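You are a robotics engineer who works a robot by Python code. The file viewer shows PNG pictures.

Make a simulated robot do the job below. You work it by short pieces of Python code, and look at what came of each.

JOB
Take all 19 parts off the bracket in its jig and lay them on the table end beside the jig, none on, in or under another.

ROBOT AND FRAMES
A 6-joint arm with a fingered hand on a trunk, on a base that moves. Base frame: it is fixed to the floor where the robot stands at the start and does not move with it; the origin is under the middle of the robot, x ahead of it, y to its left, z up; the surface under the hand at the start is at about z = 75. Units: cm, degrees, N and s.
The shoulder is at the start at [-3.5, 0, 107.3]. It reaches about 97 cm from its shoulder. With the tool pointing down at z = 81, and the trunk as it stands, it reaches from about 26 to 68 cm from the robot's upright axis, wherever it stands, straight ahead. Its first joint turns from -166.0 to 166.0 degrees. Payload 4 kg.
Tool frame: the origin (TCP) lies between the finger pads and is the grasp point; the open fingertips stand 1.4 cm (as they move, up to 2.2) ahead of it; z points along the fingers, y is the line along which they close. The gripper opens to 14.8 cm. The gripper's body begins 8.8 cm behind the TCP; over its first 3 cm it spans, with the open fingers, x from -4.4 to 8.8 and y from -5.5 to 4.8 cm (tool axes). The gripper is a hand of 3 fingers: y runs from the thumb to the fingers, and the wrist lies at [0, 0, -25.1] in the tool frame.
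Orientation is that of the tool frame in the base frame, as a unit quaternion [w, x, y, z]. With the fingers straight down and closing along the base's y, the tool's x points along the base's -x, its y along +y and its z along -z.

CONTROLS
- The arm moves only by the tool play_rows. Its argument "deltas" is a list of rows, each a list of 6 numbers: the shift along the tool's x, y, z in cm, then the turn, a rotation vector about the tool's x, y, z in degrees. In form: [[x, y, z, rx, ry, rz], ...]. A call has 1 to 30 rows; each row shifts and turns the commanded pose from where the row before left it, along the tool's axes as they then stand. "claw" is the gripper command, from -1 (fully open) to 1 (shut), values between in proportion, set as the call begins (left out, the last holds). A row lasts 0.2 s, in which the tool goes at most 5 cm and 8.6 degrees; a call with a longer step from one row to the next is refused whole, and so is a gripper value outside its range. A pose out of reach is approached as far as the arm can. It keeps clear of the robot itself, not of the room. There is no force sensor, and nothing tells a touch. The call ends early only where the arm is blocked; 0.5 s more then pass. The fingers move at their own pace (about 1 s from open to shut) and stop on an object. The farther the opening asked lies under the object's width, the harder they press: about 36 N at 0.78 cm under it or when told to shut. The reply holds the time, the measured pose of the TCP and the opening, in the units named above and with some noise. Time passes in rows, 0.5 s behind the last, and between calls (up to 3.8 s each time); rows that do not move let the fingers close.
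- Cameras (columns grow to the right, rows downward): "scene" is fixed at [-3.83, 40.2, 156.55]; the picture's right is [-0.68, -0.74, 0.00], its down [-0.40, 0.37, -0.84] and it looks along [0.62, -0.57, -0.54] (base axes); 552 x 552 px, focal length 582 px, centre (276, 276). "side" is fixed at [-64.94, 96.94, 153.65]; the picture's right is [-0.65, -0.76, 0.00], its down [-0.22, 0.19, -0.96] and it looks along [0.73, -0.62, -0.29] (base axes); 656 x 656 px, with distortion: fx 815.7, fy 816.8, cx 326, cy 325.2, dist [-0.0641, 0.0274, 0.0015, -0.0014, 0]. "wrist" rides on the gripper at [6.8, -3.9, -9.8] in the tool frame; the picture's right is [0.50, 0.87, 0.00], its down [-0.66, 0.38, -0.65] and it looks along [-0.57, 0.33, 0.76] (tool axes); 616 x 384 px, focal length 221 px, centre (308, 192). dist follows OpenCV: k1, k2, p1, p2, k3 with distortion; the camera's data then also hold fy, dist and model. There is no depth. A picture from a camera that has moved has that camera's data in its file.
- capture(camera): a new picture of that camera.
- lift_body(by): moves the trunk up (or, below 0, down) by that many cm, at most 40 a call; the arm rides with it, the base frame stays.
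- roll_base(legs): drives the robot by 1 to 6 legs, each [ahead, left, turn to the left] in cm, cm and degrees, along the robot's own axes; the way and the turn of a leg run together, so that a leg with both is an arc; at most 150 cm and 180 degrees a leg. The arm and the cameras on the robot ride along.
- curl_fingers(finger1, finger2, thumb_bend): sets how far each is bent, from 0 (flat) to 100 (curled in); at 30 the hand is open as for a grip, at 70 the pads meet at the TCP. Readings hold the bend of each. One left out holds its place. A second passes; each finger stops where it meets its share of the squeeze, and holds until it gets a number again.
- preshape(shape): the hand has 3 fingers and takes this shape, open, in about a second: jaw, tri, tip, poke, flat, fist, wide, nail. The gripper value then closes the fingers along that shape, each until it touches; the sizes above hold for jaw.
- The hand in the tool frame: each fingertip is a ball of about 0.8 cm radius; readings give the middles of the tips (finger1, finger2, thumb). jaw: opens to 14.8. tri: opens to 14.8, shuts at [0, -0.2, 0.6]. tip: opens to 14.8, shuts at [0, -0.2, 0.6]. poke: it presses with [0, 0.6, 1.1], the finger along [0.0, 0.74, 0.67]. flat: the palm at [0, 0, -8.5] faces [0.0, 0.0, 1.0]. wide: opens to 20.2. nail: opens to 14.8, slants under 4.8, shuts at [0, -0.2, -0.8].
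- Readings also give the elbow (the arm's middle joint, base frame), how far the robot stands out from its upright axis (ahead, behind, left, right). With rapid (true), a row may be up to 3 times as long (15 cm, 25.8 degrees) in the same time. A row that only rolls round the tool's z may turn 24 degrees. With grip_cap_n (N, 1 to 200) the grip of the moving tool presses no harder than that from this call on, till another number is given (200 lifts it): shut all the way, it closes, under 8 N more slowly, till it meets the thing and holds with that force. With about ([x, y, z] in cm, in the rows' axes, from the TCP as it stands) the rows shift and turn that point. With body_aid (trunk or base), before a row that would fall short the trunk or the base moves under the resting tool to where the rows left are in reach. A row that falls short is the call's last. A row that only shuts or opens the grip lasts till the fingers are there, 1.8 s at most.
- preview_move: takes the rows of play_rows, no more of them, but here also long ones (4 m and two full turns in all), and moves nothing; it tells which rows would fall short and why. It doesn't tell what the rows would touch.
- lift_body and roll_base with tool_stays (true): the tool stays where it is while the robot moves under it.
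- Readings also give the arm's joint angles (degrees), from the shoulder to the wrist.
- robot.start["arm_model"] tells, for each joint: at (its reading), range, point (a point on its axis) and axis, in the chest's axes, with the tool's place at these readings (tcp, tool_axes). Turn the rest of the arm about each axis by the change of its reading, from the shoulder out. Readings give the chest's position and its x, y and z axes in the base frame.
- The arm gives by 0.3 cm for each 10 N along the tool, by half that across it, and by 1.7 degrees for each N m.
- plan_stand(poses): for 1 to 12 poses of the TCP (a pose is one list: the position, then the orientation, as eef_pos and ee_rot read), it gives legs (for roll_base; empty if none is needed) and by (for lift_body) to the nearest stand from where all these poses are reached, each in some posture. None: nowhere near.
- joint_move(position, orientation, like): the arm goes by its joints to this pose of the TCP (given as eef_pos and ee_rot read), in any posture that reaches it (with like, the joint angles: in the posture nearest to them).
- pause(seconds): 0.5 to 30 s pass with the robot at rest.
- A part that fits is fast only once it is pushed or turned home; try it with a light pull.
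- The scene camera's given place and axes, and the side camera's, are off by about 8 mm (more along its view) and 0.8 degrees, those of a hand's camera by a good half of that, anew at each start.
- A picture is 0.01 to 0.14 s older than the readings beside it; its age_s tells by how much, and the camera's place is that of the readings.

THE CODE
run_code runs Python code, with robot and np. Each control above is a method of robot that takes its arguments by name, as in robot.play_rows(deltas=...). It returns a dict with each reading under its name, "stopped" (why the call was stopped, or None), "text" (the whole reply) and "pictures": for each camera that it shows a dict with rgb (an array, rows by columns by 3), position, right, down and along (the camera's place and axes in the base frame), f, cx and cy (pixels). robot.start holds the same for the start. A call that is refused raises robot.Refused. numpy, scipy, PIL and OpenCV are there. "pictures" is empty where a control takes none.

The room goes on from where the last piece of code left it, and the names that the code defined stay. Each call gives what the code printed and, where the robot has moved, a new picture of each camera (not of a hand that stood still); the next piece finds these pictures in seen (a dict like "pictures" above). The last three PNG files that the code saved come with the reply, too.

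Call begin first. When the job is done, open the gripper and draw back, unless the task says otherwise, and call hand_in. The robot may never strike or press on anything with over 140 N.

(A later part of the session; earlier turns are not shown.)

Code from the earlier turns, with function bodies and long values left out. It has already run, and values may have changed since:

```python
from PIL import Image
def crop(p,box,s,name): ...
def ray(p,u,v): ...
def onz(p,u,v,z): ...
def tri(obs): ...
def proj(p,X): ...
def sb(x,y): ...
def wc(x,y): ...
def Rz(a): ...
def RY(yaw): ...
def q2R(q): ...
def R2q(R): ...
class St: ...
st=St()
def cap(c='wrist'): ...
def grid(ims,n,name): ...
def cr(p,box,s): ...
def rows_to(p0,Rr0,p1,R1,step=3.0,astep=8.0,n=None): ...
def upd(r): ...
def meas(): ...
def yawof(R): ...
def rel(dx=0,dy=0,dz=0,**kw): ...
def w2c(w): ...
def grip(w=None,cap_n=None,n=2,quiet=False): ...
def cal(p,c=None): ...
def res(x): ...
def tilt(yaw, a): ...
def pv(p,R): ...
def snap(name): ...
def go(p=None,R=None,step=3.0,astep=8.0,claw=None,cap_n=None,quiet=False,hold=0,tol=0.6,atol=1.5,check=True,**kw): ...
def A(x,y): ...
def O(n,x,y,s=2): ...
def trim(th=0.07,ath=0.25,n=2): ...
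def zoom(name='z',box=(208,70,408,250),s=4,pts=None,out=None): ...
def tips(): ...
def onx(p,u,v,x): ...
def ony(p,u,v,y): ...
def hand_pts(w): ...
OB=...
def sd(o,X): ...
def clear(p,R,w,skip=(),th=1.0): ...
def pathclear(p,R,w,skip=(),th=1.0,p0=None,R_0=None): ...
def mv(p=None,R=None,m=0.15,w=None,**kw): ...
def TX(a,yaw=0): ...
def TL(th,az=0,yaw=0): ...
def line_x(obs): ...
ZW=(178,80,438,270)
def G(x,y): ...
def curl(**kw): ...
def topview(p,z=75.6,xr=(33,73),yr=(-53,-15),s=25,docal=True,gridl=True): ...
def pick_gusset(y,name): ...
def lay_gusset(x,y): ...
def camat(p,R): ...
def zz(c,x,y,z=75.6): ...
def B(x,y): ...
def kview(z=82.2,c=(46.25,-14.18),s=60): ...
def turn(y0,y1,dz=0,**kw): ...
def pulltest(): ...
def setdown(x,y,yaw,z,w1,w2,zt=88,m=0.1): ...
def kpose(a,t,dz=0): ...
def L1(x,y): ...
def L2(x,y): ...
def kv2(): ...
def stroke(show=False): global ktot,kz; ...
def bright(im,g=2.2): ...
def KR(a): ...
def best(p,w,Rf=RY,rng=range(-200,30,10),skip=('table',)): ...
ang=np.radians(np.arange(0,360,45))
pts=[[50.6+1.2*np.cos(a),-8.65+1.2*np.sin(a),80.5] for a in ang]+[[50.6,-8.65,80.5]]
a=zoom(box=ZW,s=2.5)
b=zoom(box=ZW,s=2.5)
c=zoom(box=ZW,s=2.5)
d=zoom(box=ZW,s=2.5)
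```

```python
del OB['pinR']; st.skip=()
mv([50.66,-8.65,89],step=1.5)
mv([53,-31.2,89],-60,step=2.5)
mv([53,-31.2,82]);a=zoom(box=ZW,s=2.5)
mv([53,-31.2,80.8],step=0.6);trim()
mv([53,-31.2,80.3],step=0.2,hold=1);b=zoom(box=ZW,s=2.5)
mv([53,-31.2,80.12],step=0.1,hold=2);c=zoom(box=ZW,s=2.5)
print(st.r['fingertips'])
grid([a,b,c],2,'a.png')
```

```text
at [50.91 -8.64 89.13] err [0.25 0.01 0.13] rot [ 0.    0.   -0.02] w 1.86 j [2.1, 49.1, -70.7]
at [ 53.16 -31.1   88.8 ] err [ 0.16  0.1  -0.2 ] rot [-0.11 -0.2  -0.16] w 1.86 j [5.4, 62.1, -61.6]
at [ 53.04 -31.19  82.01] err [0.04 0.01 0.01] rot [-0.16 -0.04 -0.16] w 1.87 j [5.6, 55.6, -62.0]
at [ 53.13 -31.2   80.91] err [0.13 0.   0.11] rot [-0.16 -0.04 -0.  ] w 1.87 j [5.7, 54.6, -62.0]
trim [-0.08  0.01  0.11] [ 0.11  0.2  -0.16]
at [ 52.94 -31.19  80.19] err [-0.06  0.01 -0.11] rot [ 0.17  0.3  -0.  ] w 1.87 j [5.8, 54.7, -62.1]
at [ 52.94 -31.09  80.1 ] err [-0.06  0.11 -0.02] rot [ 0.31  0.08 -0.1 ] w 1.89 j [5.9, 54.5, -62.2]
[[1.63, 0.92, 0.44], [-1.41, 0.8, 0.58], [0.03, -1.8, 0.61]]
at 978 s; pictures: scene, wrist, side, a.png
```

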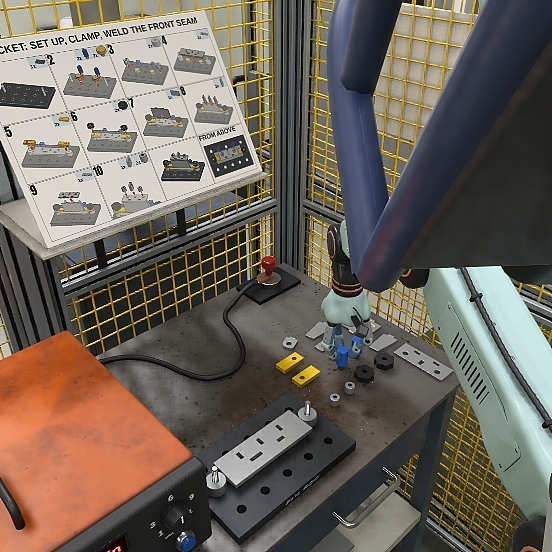

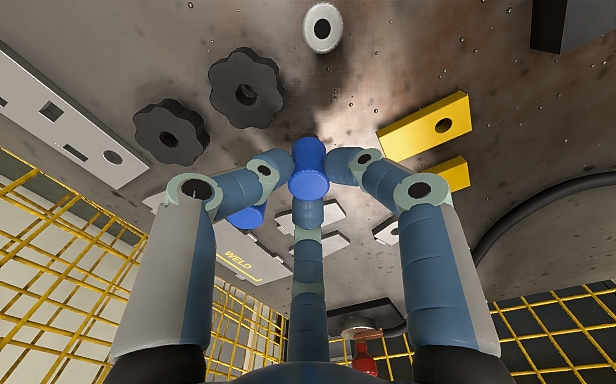

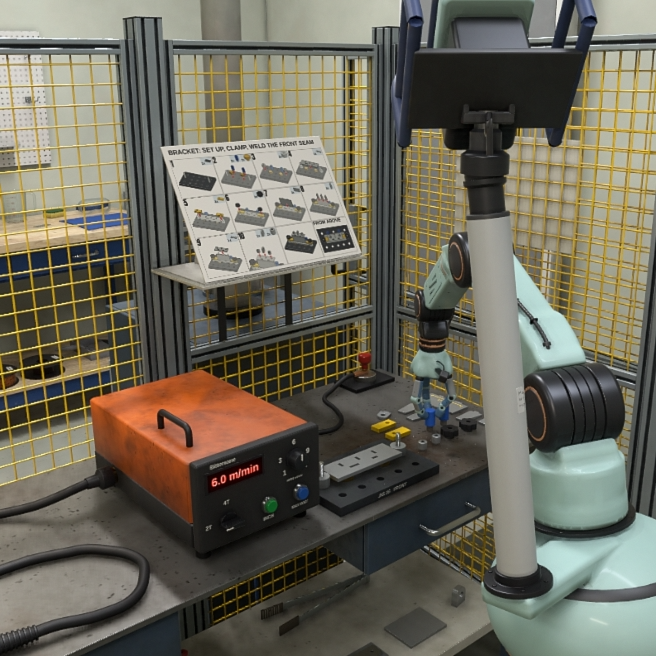

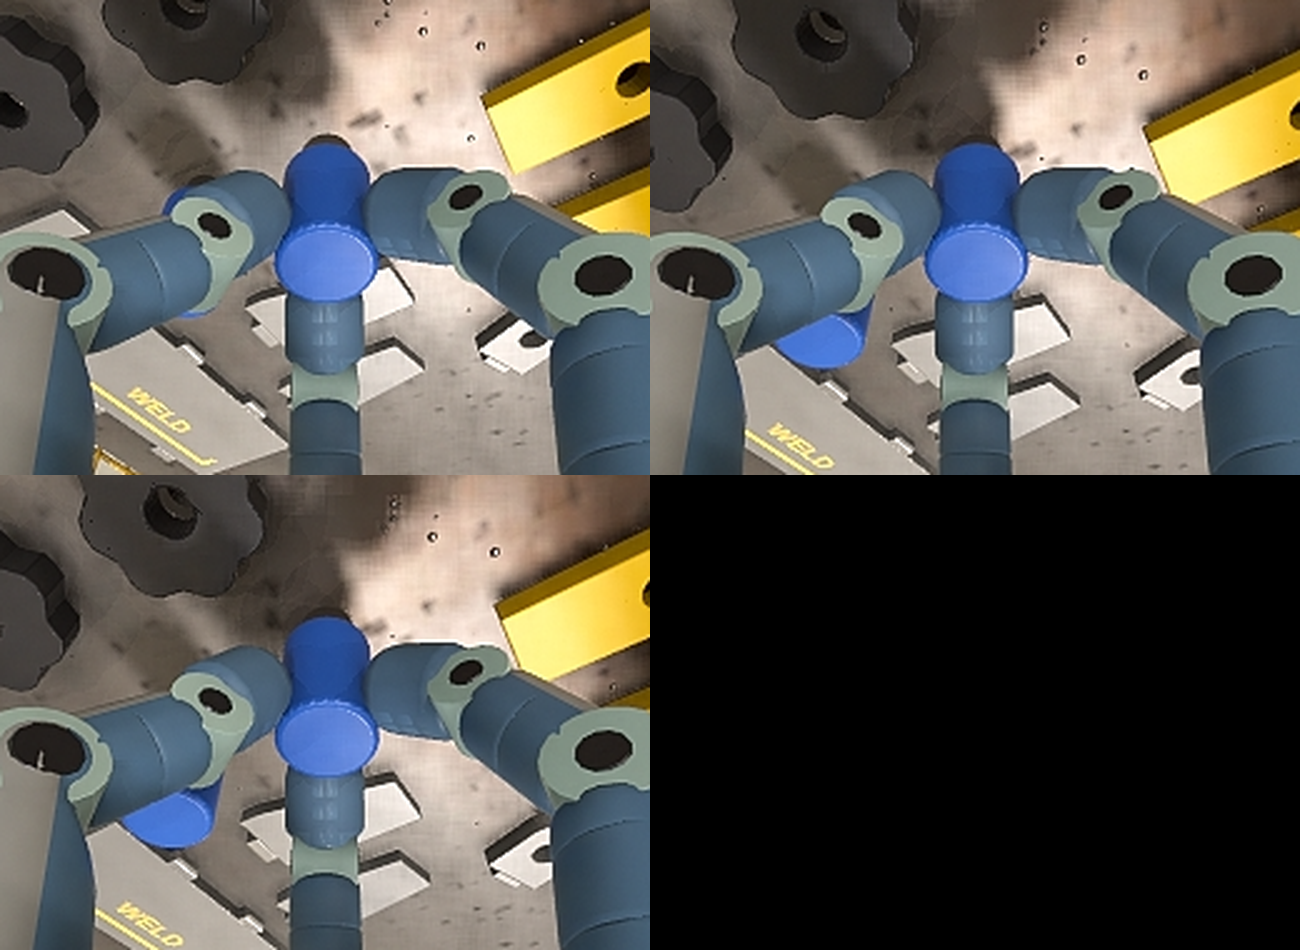

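```python
grip(2.5,n=4);a=zoom(box=ZW,s=2.5)
grip(3.8,n=4);b=zoom(box=ZW,s=2.5)
mv([53,-31.2,83],step=0.6);c=zoom(box=ZW,s=2.5)
mv([53,-31.2,88]);d=zoom(box=ZW,s=2.5)
OB['pin2P']=('c',[53,-31.2],1.25,75,80.25)
grid([a,b,c,d],2,'a.png')
```

```text
grip 2.32 [[1.92, 1.14, 0.61], [-1.71, 0.9, 0.72], [0.0, -2.09, 0.54]] [52.94, -31.09, 80.1]
grip 3.7 [[2.27, 1.38, 0.65], [-2.25, 1.37, 0.59], [-0.04, -2.66, 0.6]] [52.94, -31.09, 80.1]
at [ 52.87 -31.09  82.99] err [-0.13  0.11 -0.01] rot [ 0.31  0.08 -0.1 ] w 3.7 j [5.7, 56.8, -62.1]
at [ 53.11 -31.22  87.99] err [ 0.11 -0.02 -0.01] rot [ 0.27  0.24 -0.  ] w 3.7 j [5.5, 61.8, -61.9]
at 983 s; pictures: scene, wrist, side, a.png
```

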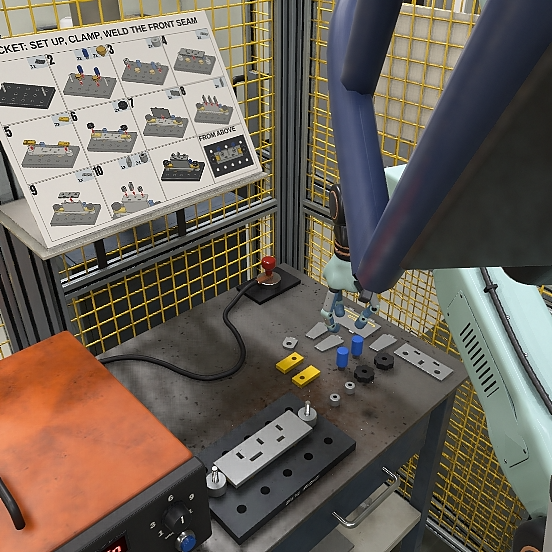

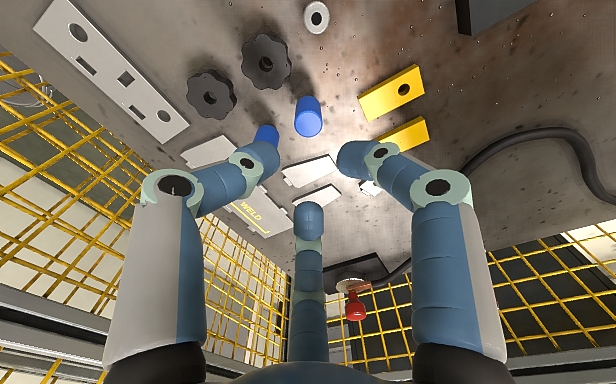

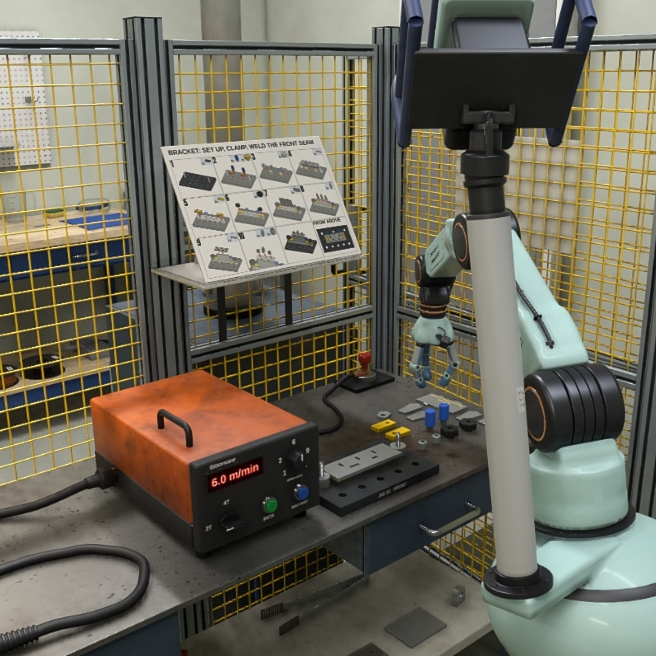

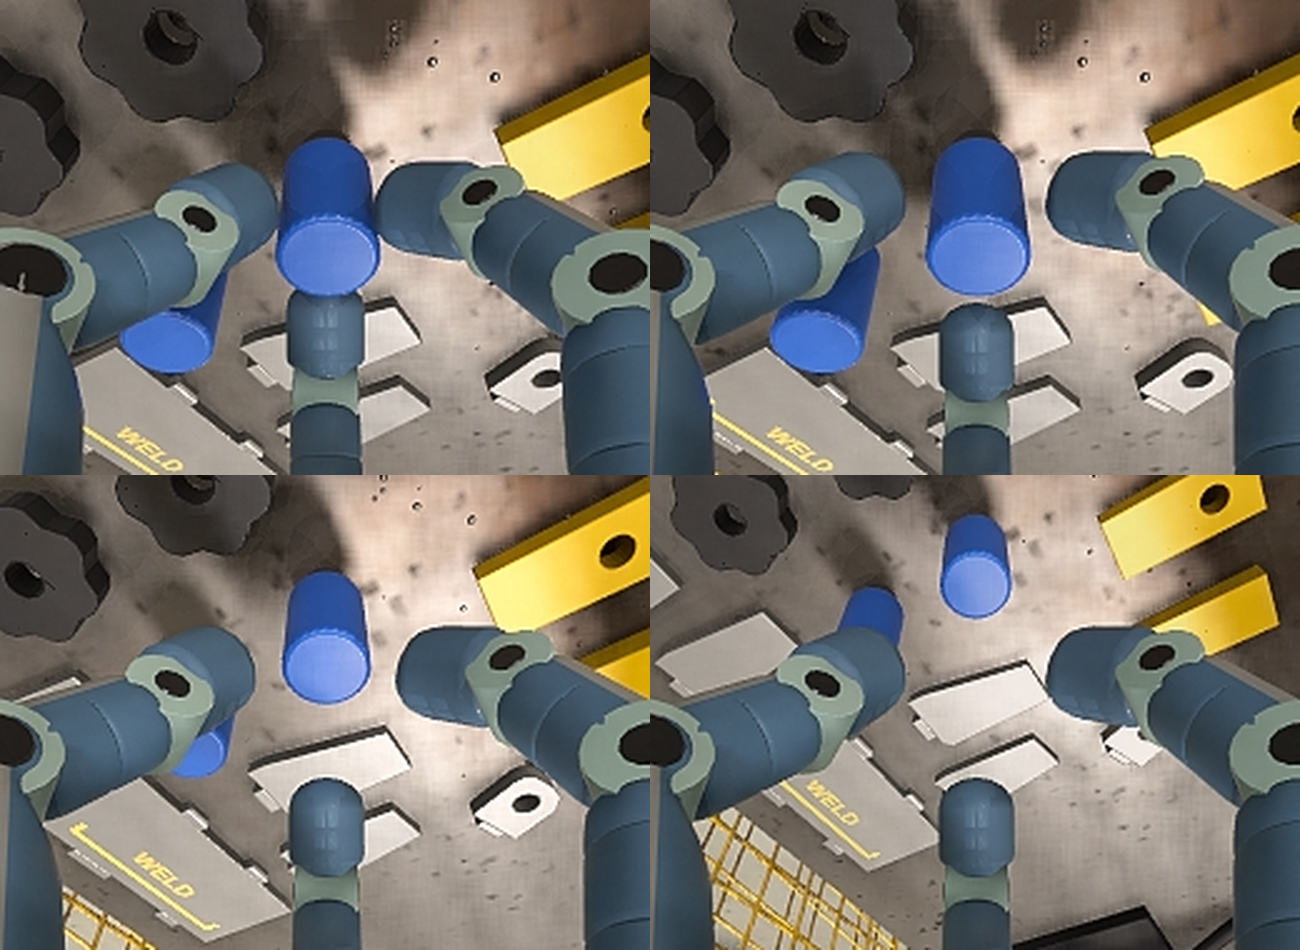

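```python
for z in [79.0,79.3,79.6]:
    for w in [2.5,3.6]:
        print(z,w,best([46.25,-14.18,z],w,rng=range(-130,30,5),skip=('table','spR'))[:3], clear([46.25,-14.18,z],0,w,skip=('spR',)))
        print('   L',best([46.25,6.92,z],w,rng=range(-200,55,5),skip=('table','spL'))[:3])
im=cr(seen['scene'],(0,10,270,250),5);Image.fromarray(im).save('a.png')
```

```text
79.0 2.5 [(-0.27, 0), (-0.27, -120), (-0.43, 5)] {'jig': (0.58, 'f1'), 'base': (-0.27, 'f1'), 'studR': (0.78, 'th')}
   L [(-0.85, 40), (-0.85, -40), (-0.85, -200)]
79.0 3.6 [(-0.46, 0), (-0.46, -120), (-0.65, 5)] {'jig': (0.58, 'f1'), 'base': (-0.46, 'f1')}
   L [(-1.04, 40), (-1.04, -40), (-1.04, -200)]
79.3 2.5 [(-0.16, 0), (-0.16, -120), (-0.32, 5)] {'jig': (0.88, 'f1'), 'base': (-0.16, 'f1'), 'studR': (0.78, 'th')}
   L [(-0.73, 35), (-0.73, -35), (-0.76, 40)]
79.3 3.6 [(-0.41, 0), (-0.41, -120), (-0.58, 5)] {'jig': (0.88, 'f1'), 'base': (-0.41, 'f1')}
   L [(-1.04, 40), (-1.04, -40), (-1.04, -200)]
79.6 2.5 [(-0.03, 0), (-0.03, -120), (-0.17, 5)] {'base': (-0.03, 'f1'), 'studR': (0.78, 'th')}
   L [(-0.72, 35), (-0.72, -35), (-0.76, 40)]
79.6 3.6 [(-0.29, 0), (-0.29, -120), (-0.48, 5)] {'base': (-0.29, 'f1')}
   L [(-0.77, 30), (-0.77, 25), (-0.77, 20)]
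at 983 s; pictures: a.png
```

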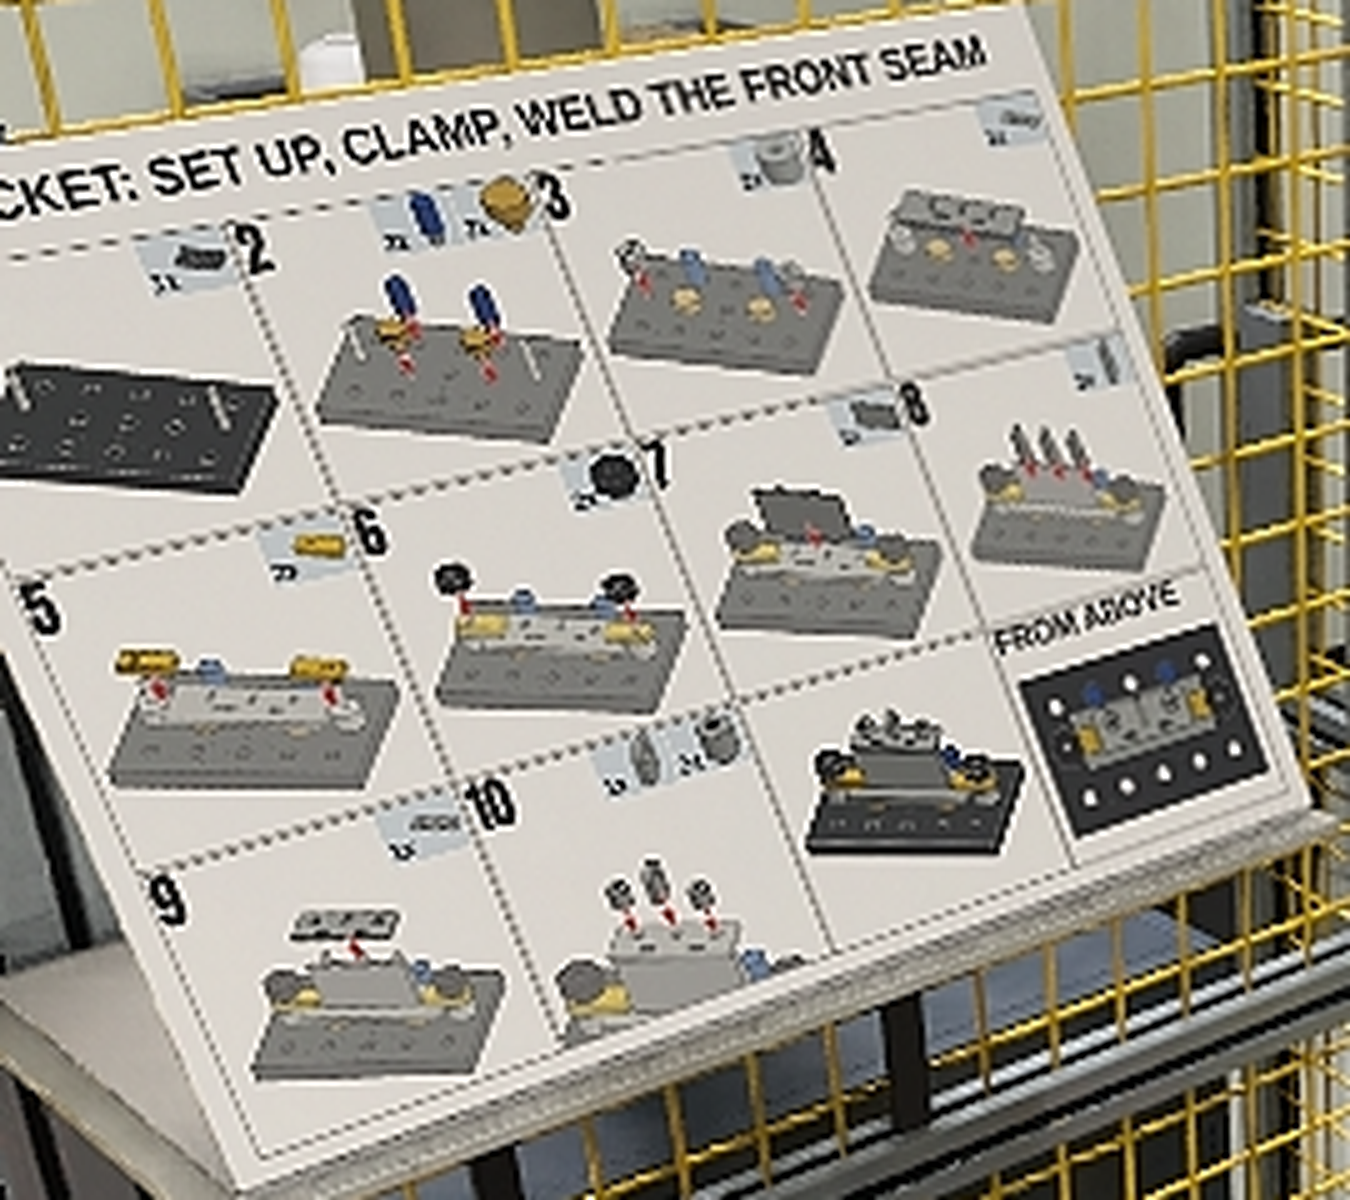

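```python
mv([47.5,-10,88],-90)
grip(9.6,n=4)
mv([47.5,-3.6,84]);trim()
P=[[43.3,-12.38,78.95],[43.3,5.17,78.95],[49.3,-12.38,78.95],[49.3,5.17,78.95]]
p=snap('bp')
t=topview(p,z=78.95,xr=(38,55),yr=(-18,11),s=35)
Image.fromarray(t).save('a.png')
for w in [8.4,9.6]:
    print(w,clear([47.5,-3.6,79.1],-90,w,th=2), clear([40.4,-27.8,76.45],-90,w,th=2))
```

```text
at [47.38 -9.93 88.12] err [-0.12  0.07  0.12] rot [ 0.    0.   -0.16] w 3.7 j [2.7, 44.2, -13.2]
grip 9.48 [[4.86, 2.85, 0.67], [-4.78, 2.76, 0.64], [0.03, -5.64, 0.53]] [47.4, -9.97, 88.11]
at [47.27 -3.58 84.23] err [-0.23  0.02  0.23] rot [-0.08  0.08 -0.16] w 9.51 j [1.0, 38.6, -4.7]
trim [ 0.02  0.04 -0.04] [ 0.08  0.08 -0.16]
8.4 {'jig': (0.68, 'f1'), 'base': (-0.12, 'f1')} {'table': (-0.02, 'f1'), 'boss1': (1.93, 'f1'), 'knob2P': (1.29, 'f2')}
9.6 {'jig': (0.68, 'f1'), 'base': (0.18, 'f1')} {'table': (-0.02, 'f1'), 'boss1': (1.67, 'f1'), 'knob2P': (1.11, 'f2')}
at 988 s; pictures: scene, wrist, side, a.png
```

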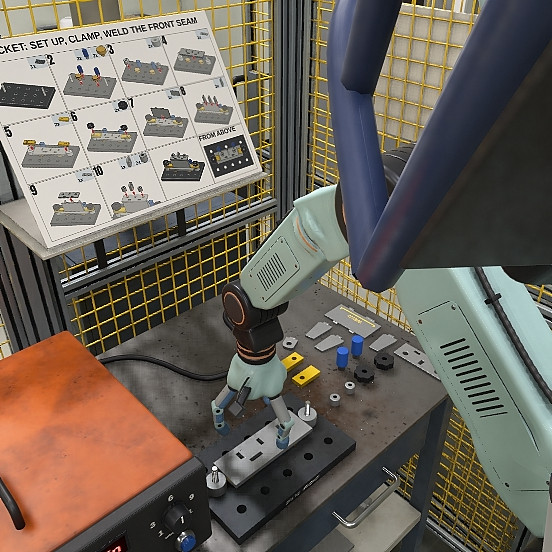

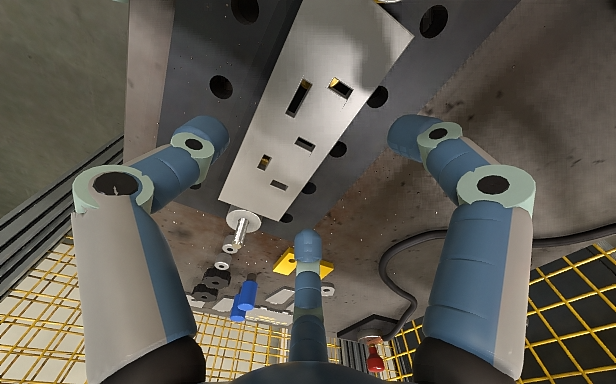

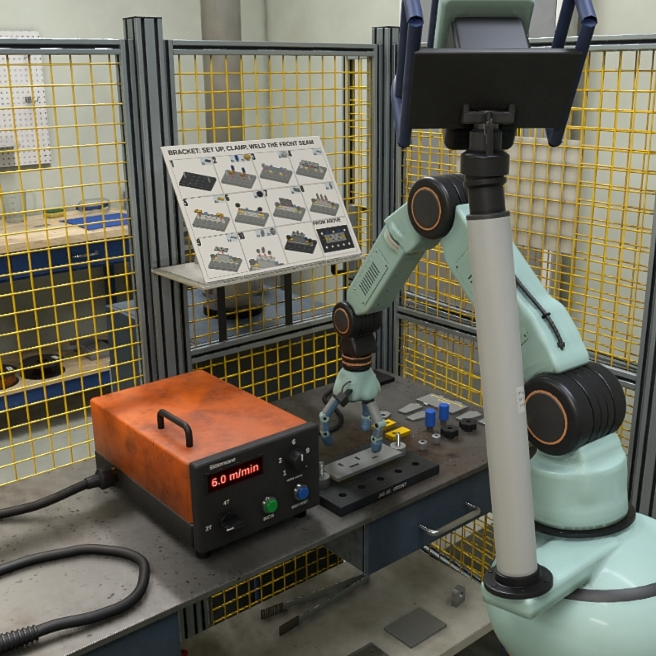

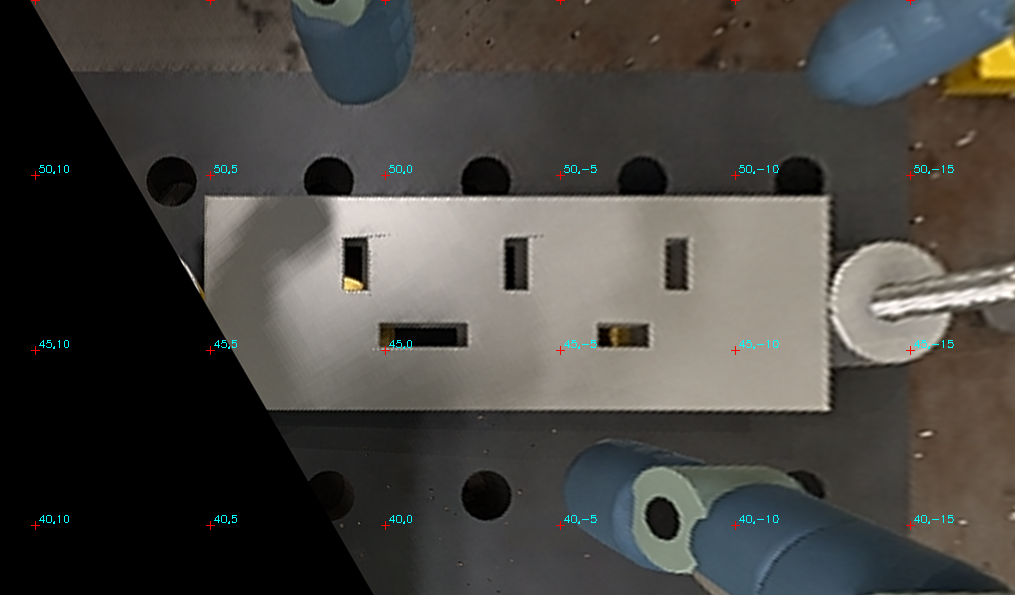

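```python
grip(11,n=3)
mv([47.6,-3.65,81],step=1);trim()
mv([47.6,-3.65,79.15],step=0.5,hold=1);a=snap('a')['rgb']
grip(9.4,cap_n=20,n=3);b=snap('a')['rgb']
grip(None,cap_n=20,n=5);c=snap('a')['rgb']
grip(None,cap_n=20,n=3);d=snap('a')['rgb']
grid([a,b,c,d],2,'a.png')
```

```text
grip 10.75 [[5.44, 3.04, 0.58], [-5.45, 3.14, 0.59], [-0.02, -6.32, 0.63]] [47.52, -3.56, 83.97]
at [47.66 -3.53 80.95] err [ 0.06  0.12 -0.05] rot [ 0.08  0.08 -0.16] w 10.75 j [1.3, 35.4, -5.0]
trim [ 0.09 -0.09  0.04] [0.08 0.08 0.49]
  near {'base': (0.58, 'f1'), 'jig': (0.73, 'f1')}
at [47.63 -3.62 79.05] err [ 0.03  0.03 -0.1 ] rot [0.08 0.08 0.32] w 10.75 j [1.4, 33.3, -5.7]
grip 9.38 [[4.79, 2.65, 0.65], [-4.65, 2.65, 0.62], [0.01, -5.47, 0.54]] [47.63, -3.62, 79.06]
grip 6.73 [[1.99, 2.09, 0.29], [-2.19, 2.13, 0.25], [-0.01, -4.91, 0.6]] [47.66, -3.62, 79.02]
grip 6.73 [[2.15, 1.86, 0.33], [-2.32, 1.87, 0.4], [0.06, -5.04, 0.54]] [47.66, -3.63, 79.05]
at 998 s; pictures: scene, wrist, side, a.png
```

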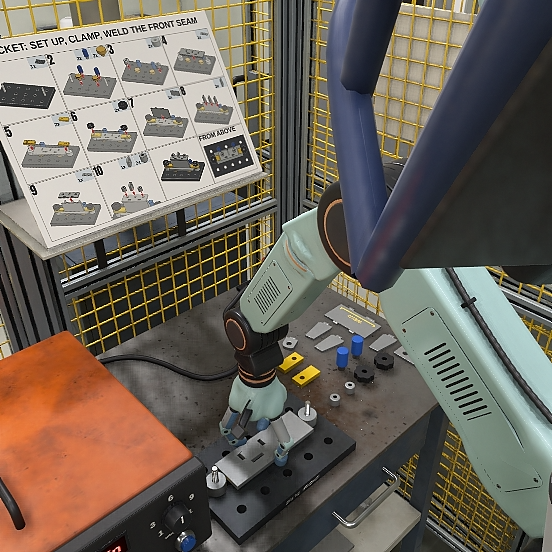

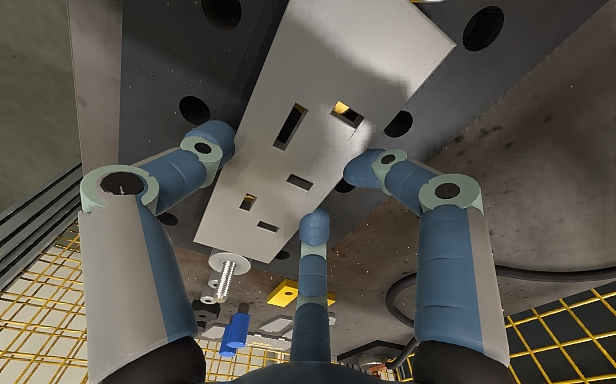

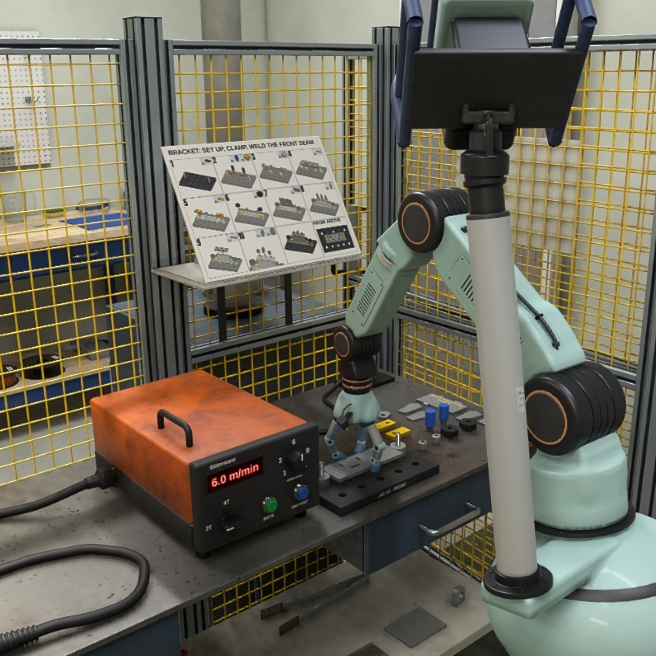

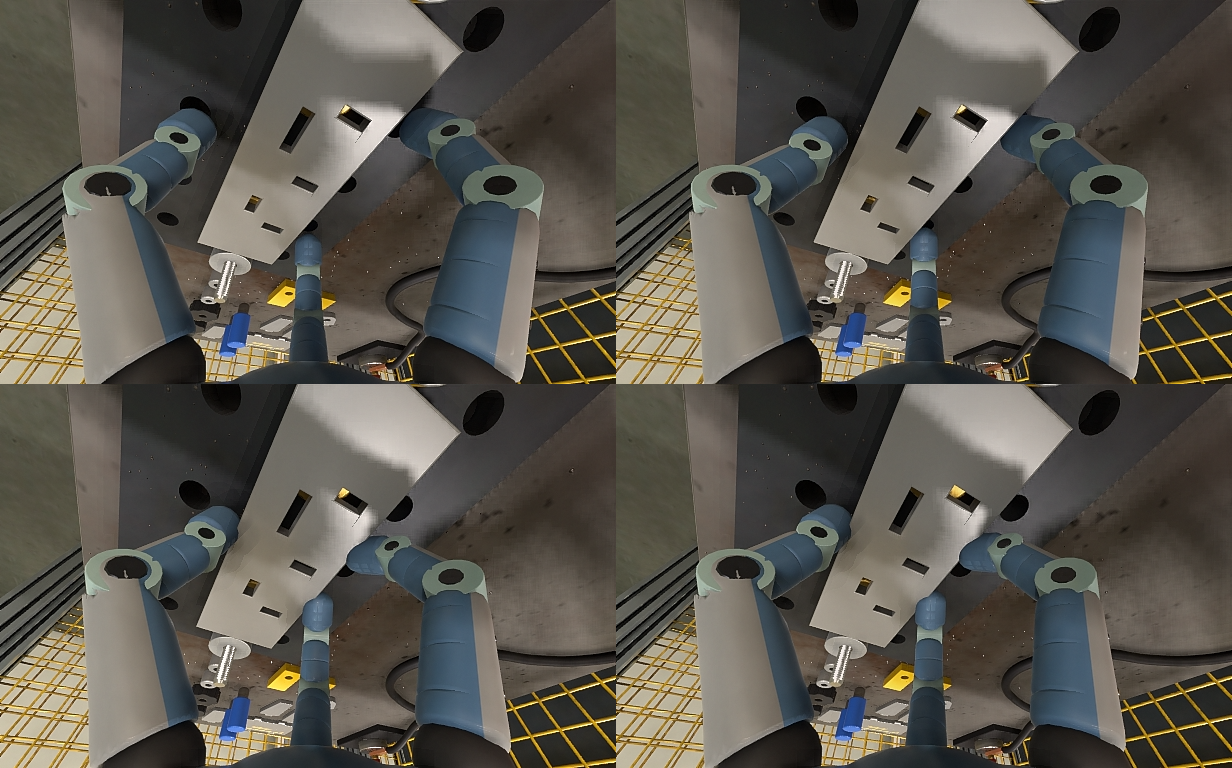

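```python
st.skip=('base',)
mv([47.6,-3.65,79.8],step=0.2,hold=1);a=snap('a')['rgb'];print(st.r['fingertips'])
mv([47.6,-3.65,80.8],step=0.3,hold=3);b=snap('a')['rgb'];print(st.r['fingertips'])
grid([a,b],2,'a.png')
```

```text
near {'jig': (0.89, 'f1')}
at [47.7  -3.54 79.46] err [ 0.1   0.11 -0.34] rot [ 0.08 -0.24  0.32] w 6.56 j [1.4, 33.5, -5.5]
[[1.64, 2.02, 0.2], [-1.83, 1.9, 0.24], [0.05, -4.93, 0.6]]
at [47.65 -3.59 80.77] err [ 0.05  0.06 -0.03] rot [ 0.08 -0.24  0.32] w 6.57 j [1.4, 34.8, -5.6]
[[1.66, 1.89, 0.2], [-1.83, 1.9, 0.24], [-0.03, -5.1, 0.6]]
at 1001 s; pictures: scene, wrist, side, a.png
```

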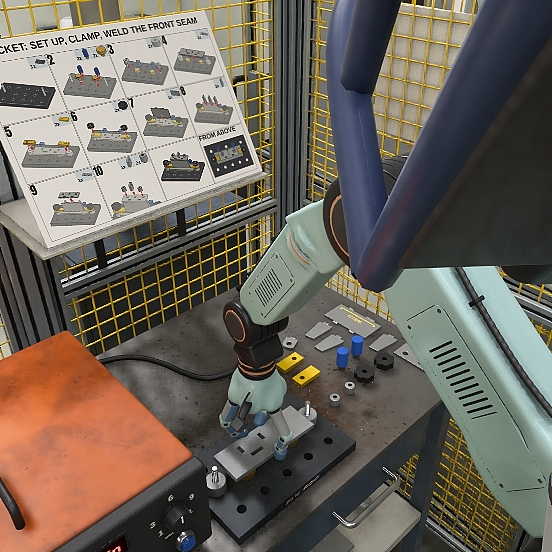

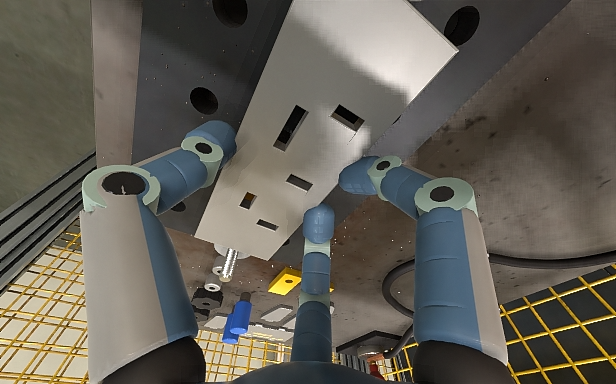

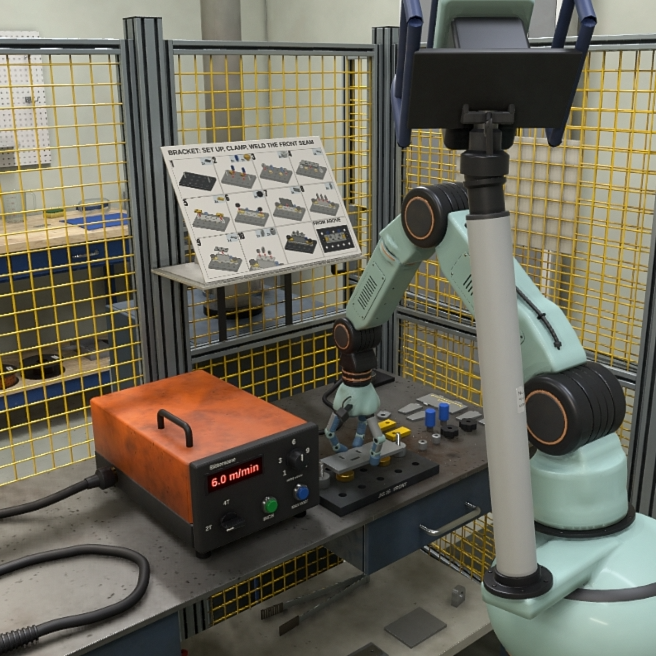

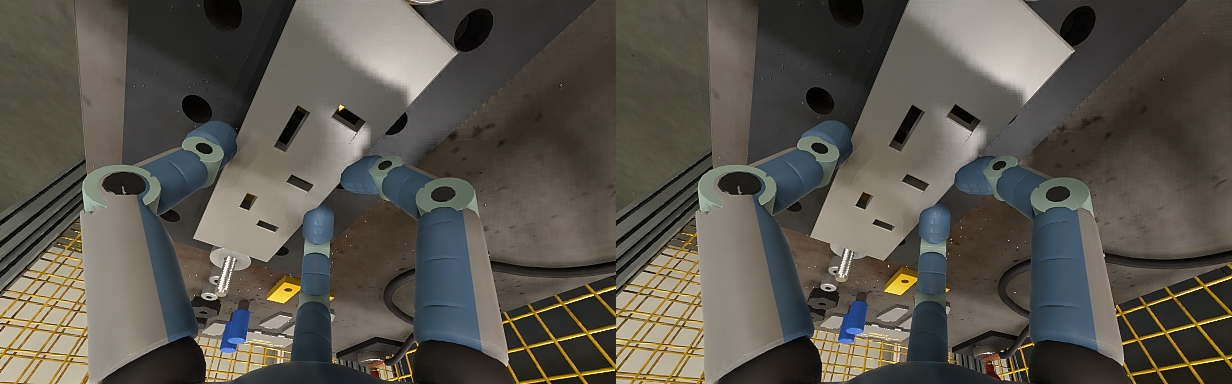

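```python
del OB['base']; st.skip=()
OB['padR']=('c',[46.25,-8.6],1.9,77,78.35);OB['padL']=('c',[46.25,1.4],1.9,77,78.35)
mv([40.8,-3.65,80.8],step=0.8,hold=1);a=snap('a')['rgb'];print(st.r['fingertips'])
print(pathclear(np.array([40.8,-27.8,80.0]),st.R,[5,5,5.1],()))
grid([a],1,'a.png')
```

```text
at [40.91 -3.77 80.83] err [ 0.11 -0.12  0.03] rot [ 0.   -0.32  0.32] w 6.6 j [2.1, 26.6, -7.0]
[[1.77, 1.75, 0.15], [-1.85, 1.83, 0.3], [0.01, -5.22, 0.64]]
{'spR': (0.79, 'f1')}
at 1003 s; pictures: scene, wrist, side, a.png
```

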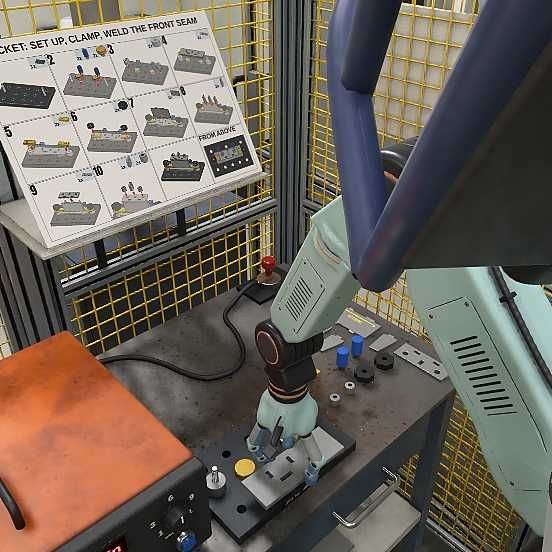

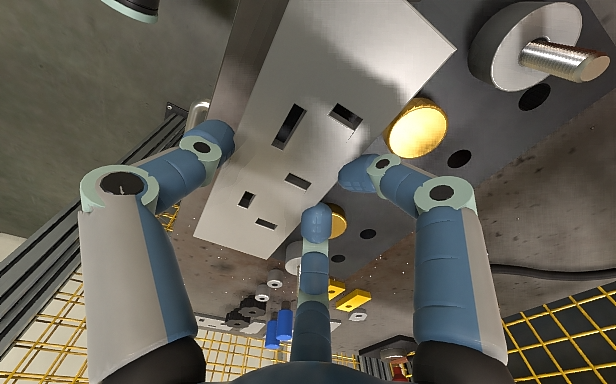

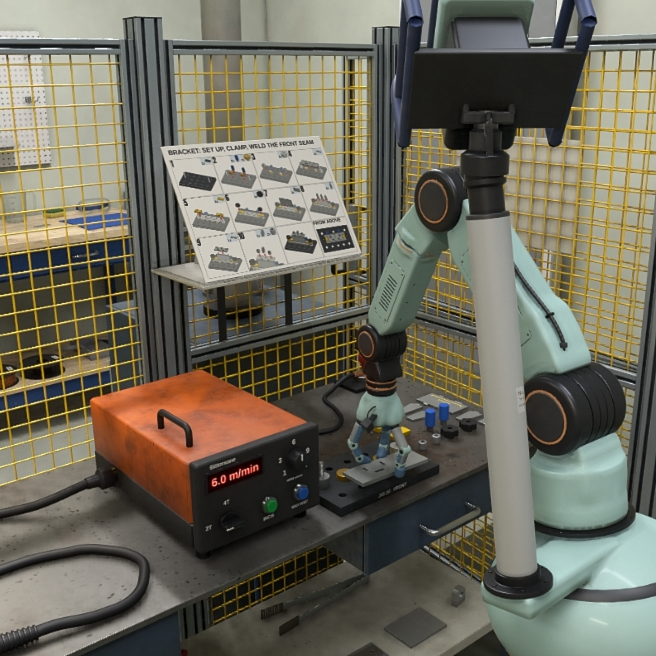

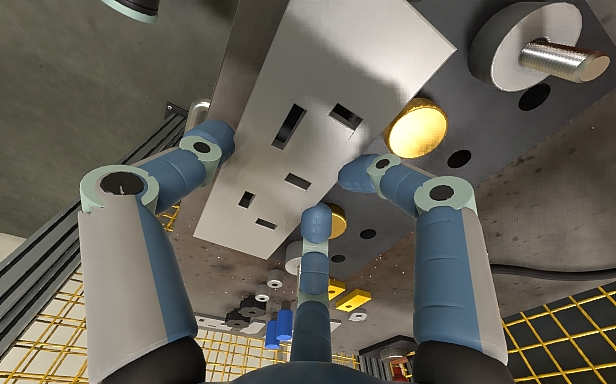

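```python
mv([40.9,-27.8,80.5],step=1.3,hold=1);print(st.r['fingertips'])
mv([40.9,-27.8,77.2],step=0.7,hold=1);print(st.r['fingertips']);trim()
p=snap('bp2')
t=topview(p,z=77.1,xr=(32,52),yr=(-48,-14),s=30)
Image.fromarray(t).save('a.png')
```

```text
at [ 41.26 -27.7   80.52] err [0.36 0.1  0.02] rot [ 0.16 -0.16  0.32] w 6.63 j [9.0, 36.6, -39.5]
[[1.77, 1.75, 0.15], [-1.88, 1.71, 0.27], [0.01, -5.22, 0.64]]
  near {'table': (0.73, 'f1')}
at [ 41.18 -27.89  77.09] err [ 0.28 -0.09 -0.11] rot [ 0.08 -0.24  0.32] w 6.63 j [9.6, 33.2, -40.0]
[[1.77, 1.75, 0.15], [-1.88, 1.71, 0.27], [0.01, -5.22, 0.64]]
trim [-0.03  0.03 -0.02] [ 0.16  0.16 -0.  ]
at 1010 s; pictures: scene, wrist, side, a.png
```

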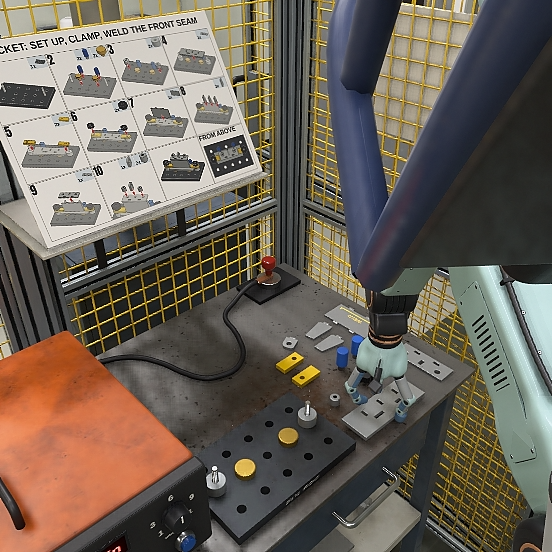

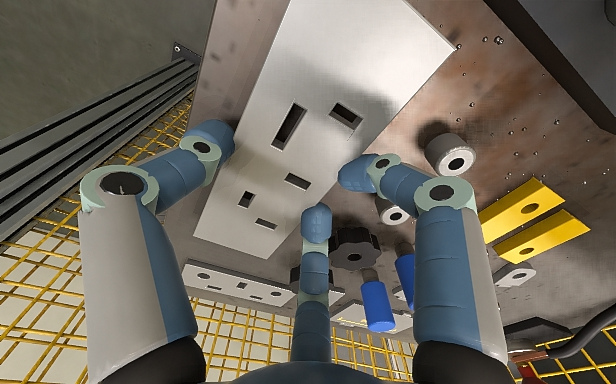

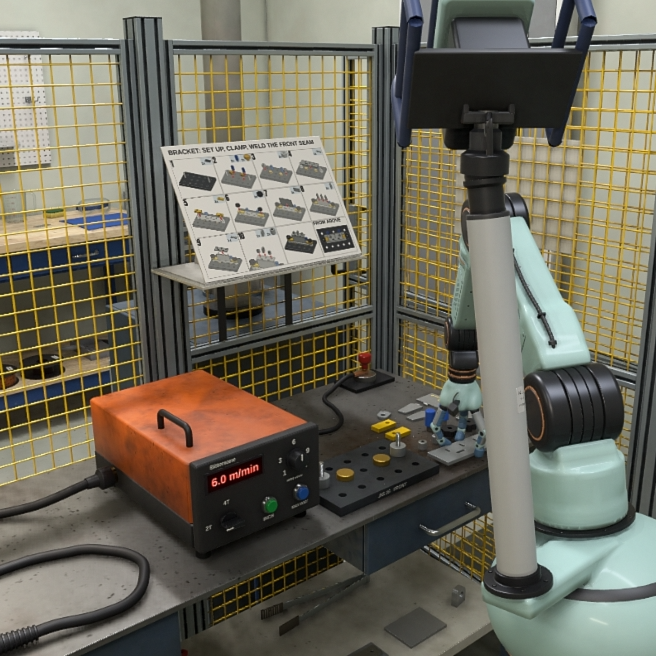

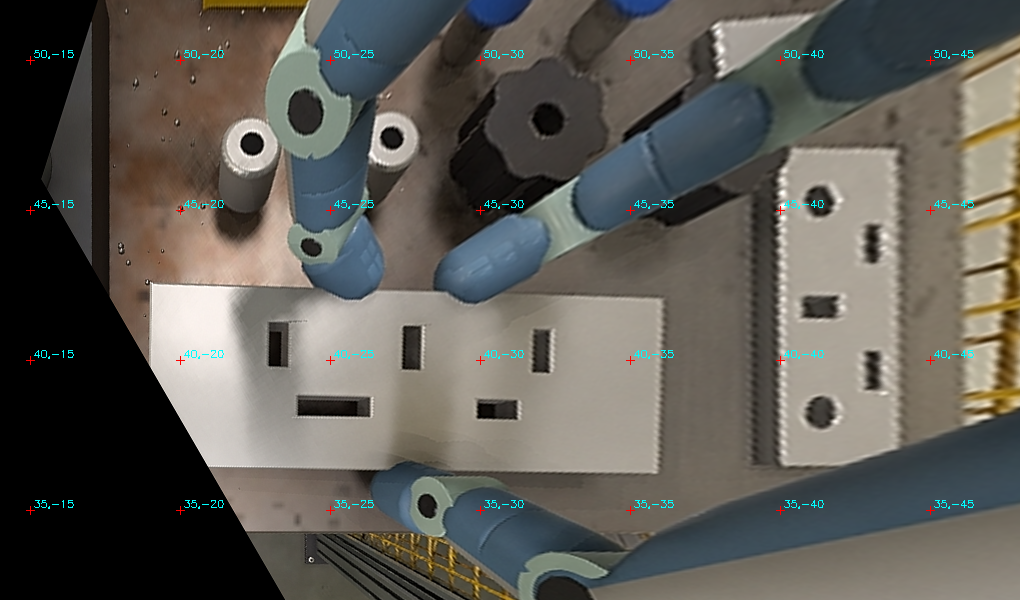

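```python
mv([40.9,-27.8,76.45],step=0.2,hold=1,m=-0.15);a=snap('a')['rgb']
grip(None,cap_n=7,n=3);grip(None,cap_n=3,n=4);b=snap('a')['rgb']
grip(9.3,n=4);c=snap('a')['rgb']
grip(10.6,n=3);d=snap('a')['rgb']
grid([a,b,c,d],2,'a.png')
```

```text
near {'table': (-0.02, 'f1')}
at [ 40.92 -27.63  76.34] err [ 0.02  0.17 -0.11] rot [0.16 0.16 0.16] w 6.57 j [9.6, 32.4, -39.5]
grip 6.16 [[2.44, 1.76, 0.44], [-2.57, 1.74, 0.42], [0.0, -4.44, 0.5]] [40.84, -27.64, 76.87]
grip 6.49 [[2.81, 1.71, 0.41], [-3.04, 1.82, 0.49], [0.0, -4.44, 0.5]] [40.84, -27.65, 76.87]
grip 9.29 [[4.69, 2.62, 0.43], [-4.69, 2.68, 0.59], [-0.04, -5.49, 0.58]] [40.97, -27.73, 76.5]
grip 10.7 [[5.3, 3.16, 0.51], [-5.25, 3.13, 0.55], [0.02, -6.08, 0.61]] [40.99, -27.72, 76.48]
at 1016 s; pictures: scene, wrist, side, a.png
```

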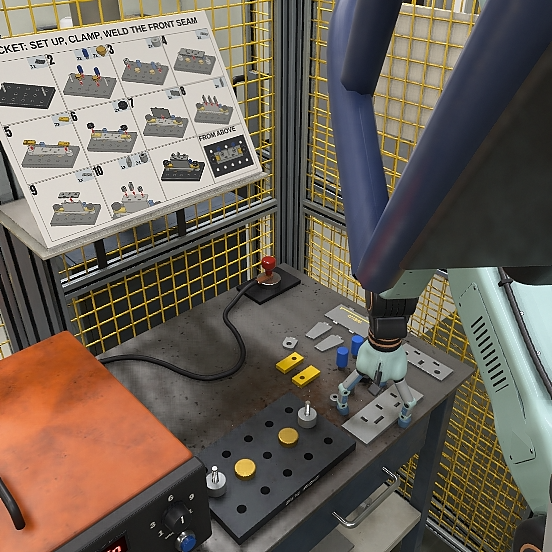

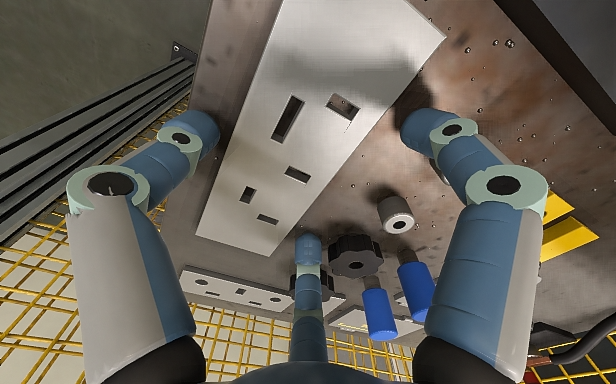

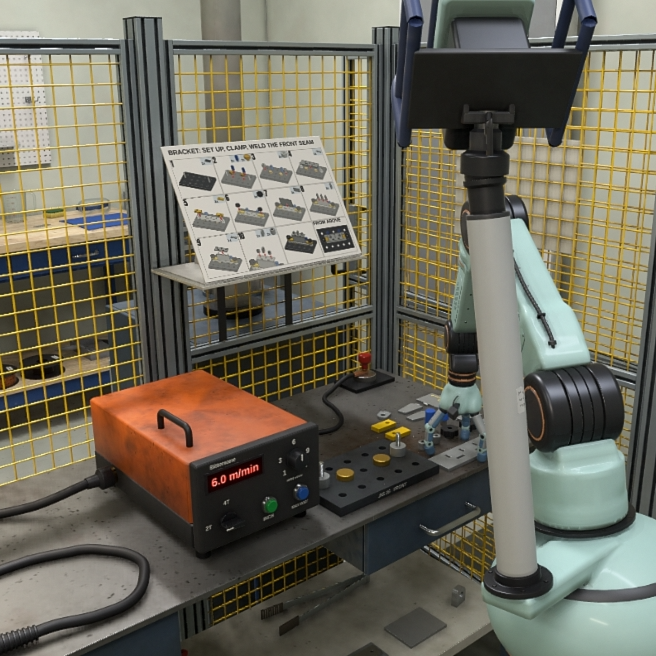

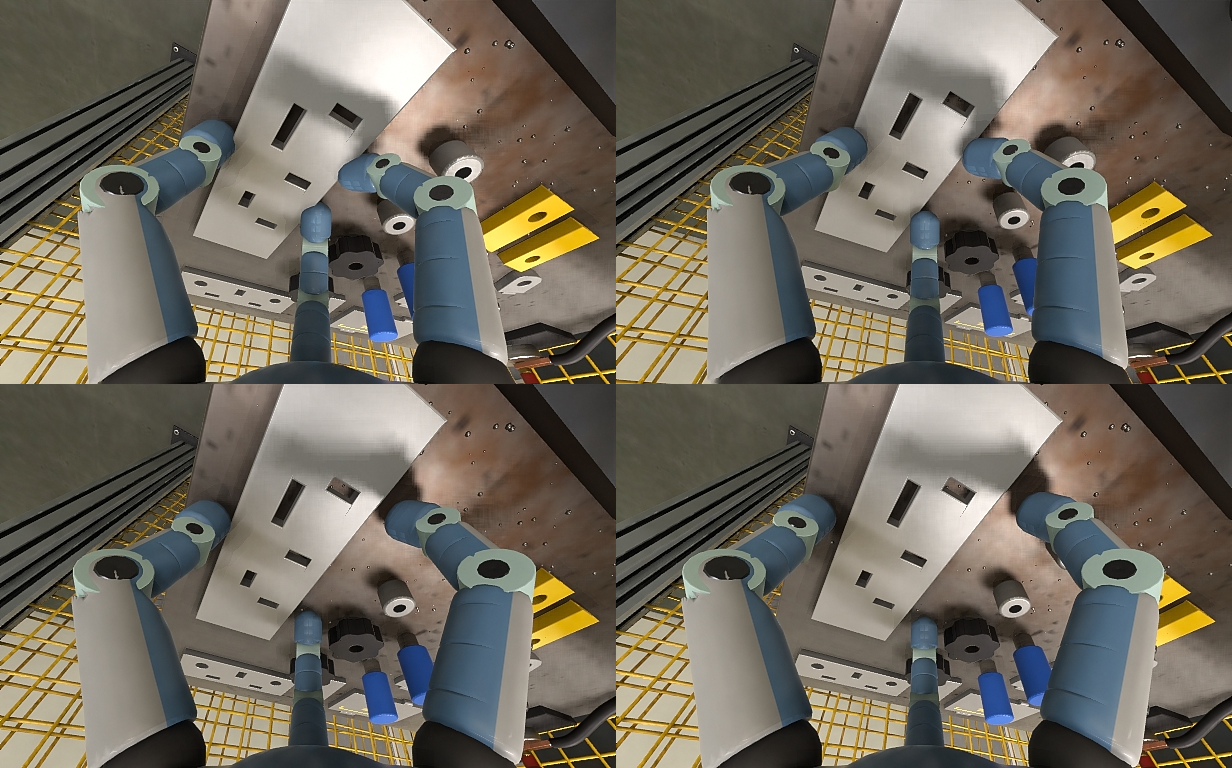

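```python
mv([40.9,-27.8,79.5],step=0.8,m=-0.2);mv([40.9,-27.8,88])
p=snap('bp3');t1=topview(p,z=75.7,xr=(32,56),yr=(-50,-14),s=28);Image.fromarray(t1).save('a.png')
OB['baseP']=('b',[36.2,-36.8,75],[42.6,-18.9,75.7])
grip(4.2,cap_n=8,n=3)
mv([46.25,-14.18,88],-30)
mv([46.25,-14.18,85]);trim()
p=snap('spR');t2=topview(p,z=78.35,xr=(40,53),yr=(-18,10),s=40);Image.fromarray(t2).save('b.png')
ang=np.radians(np.arange(0,360,45))
pts=[[46.25+1.5*np.cos(a),-14.18+1.5*np.sin(a),79.0] for a in ang]+[[46.25,-14.18,82.05]]
zoom(box=(208,20,468,220),s=4,pts=pts,out='c.png');
```

```text
near {'table': (0.74, 'f1'), 'knob2P': (0.6, 'f2')}
at [ 40.86 -27.73  79.47] err [-0.04  0.07 -0.03] rot [-0.    0.16  0.08] w 10.63 j [8.7, 35.5, -38.9]
at [ 40.94 -27.72  87.82] err [ 0.04  0.08 -0.18] rot [-0.    0.16  0.08] w 10.63 j [7.3, 44.9, -37.8]
grip 4.28 [[2.47, 1.42, 0.52], [-2.56, 1.39, 0.57], [-0.02, -2.81, 0.59]] [40.95, -27.71, 87.78]
at [ 46.28 -14.01  88.08] err [0.03 0.17 0.08] rot [0.06 0.22 0.09] w 4.24 j [3.8, 44.1, -78.9]
at [ 46.27 -14.17  85.01] err [0.02 0.01 0.01] rot [0.09 0.33 0.09] w 4.24 j [4.1, 40.7, -79.1]
trim [0.14 0.02 0.15] [-0.39 -0.13  0.09]
at 1024 s; pictures: scene, wrist, side, a.png, b.png, c.png
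```

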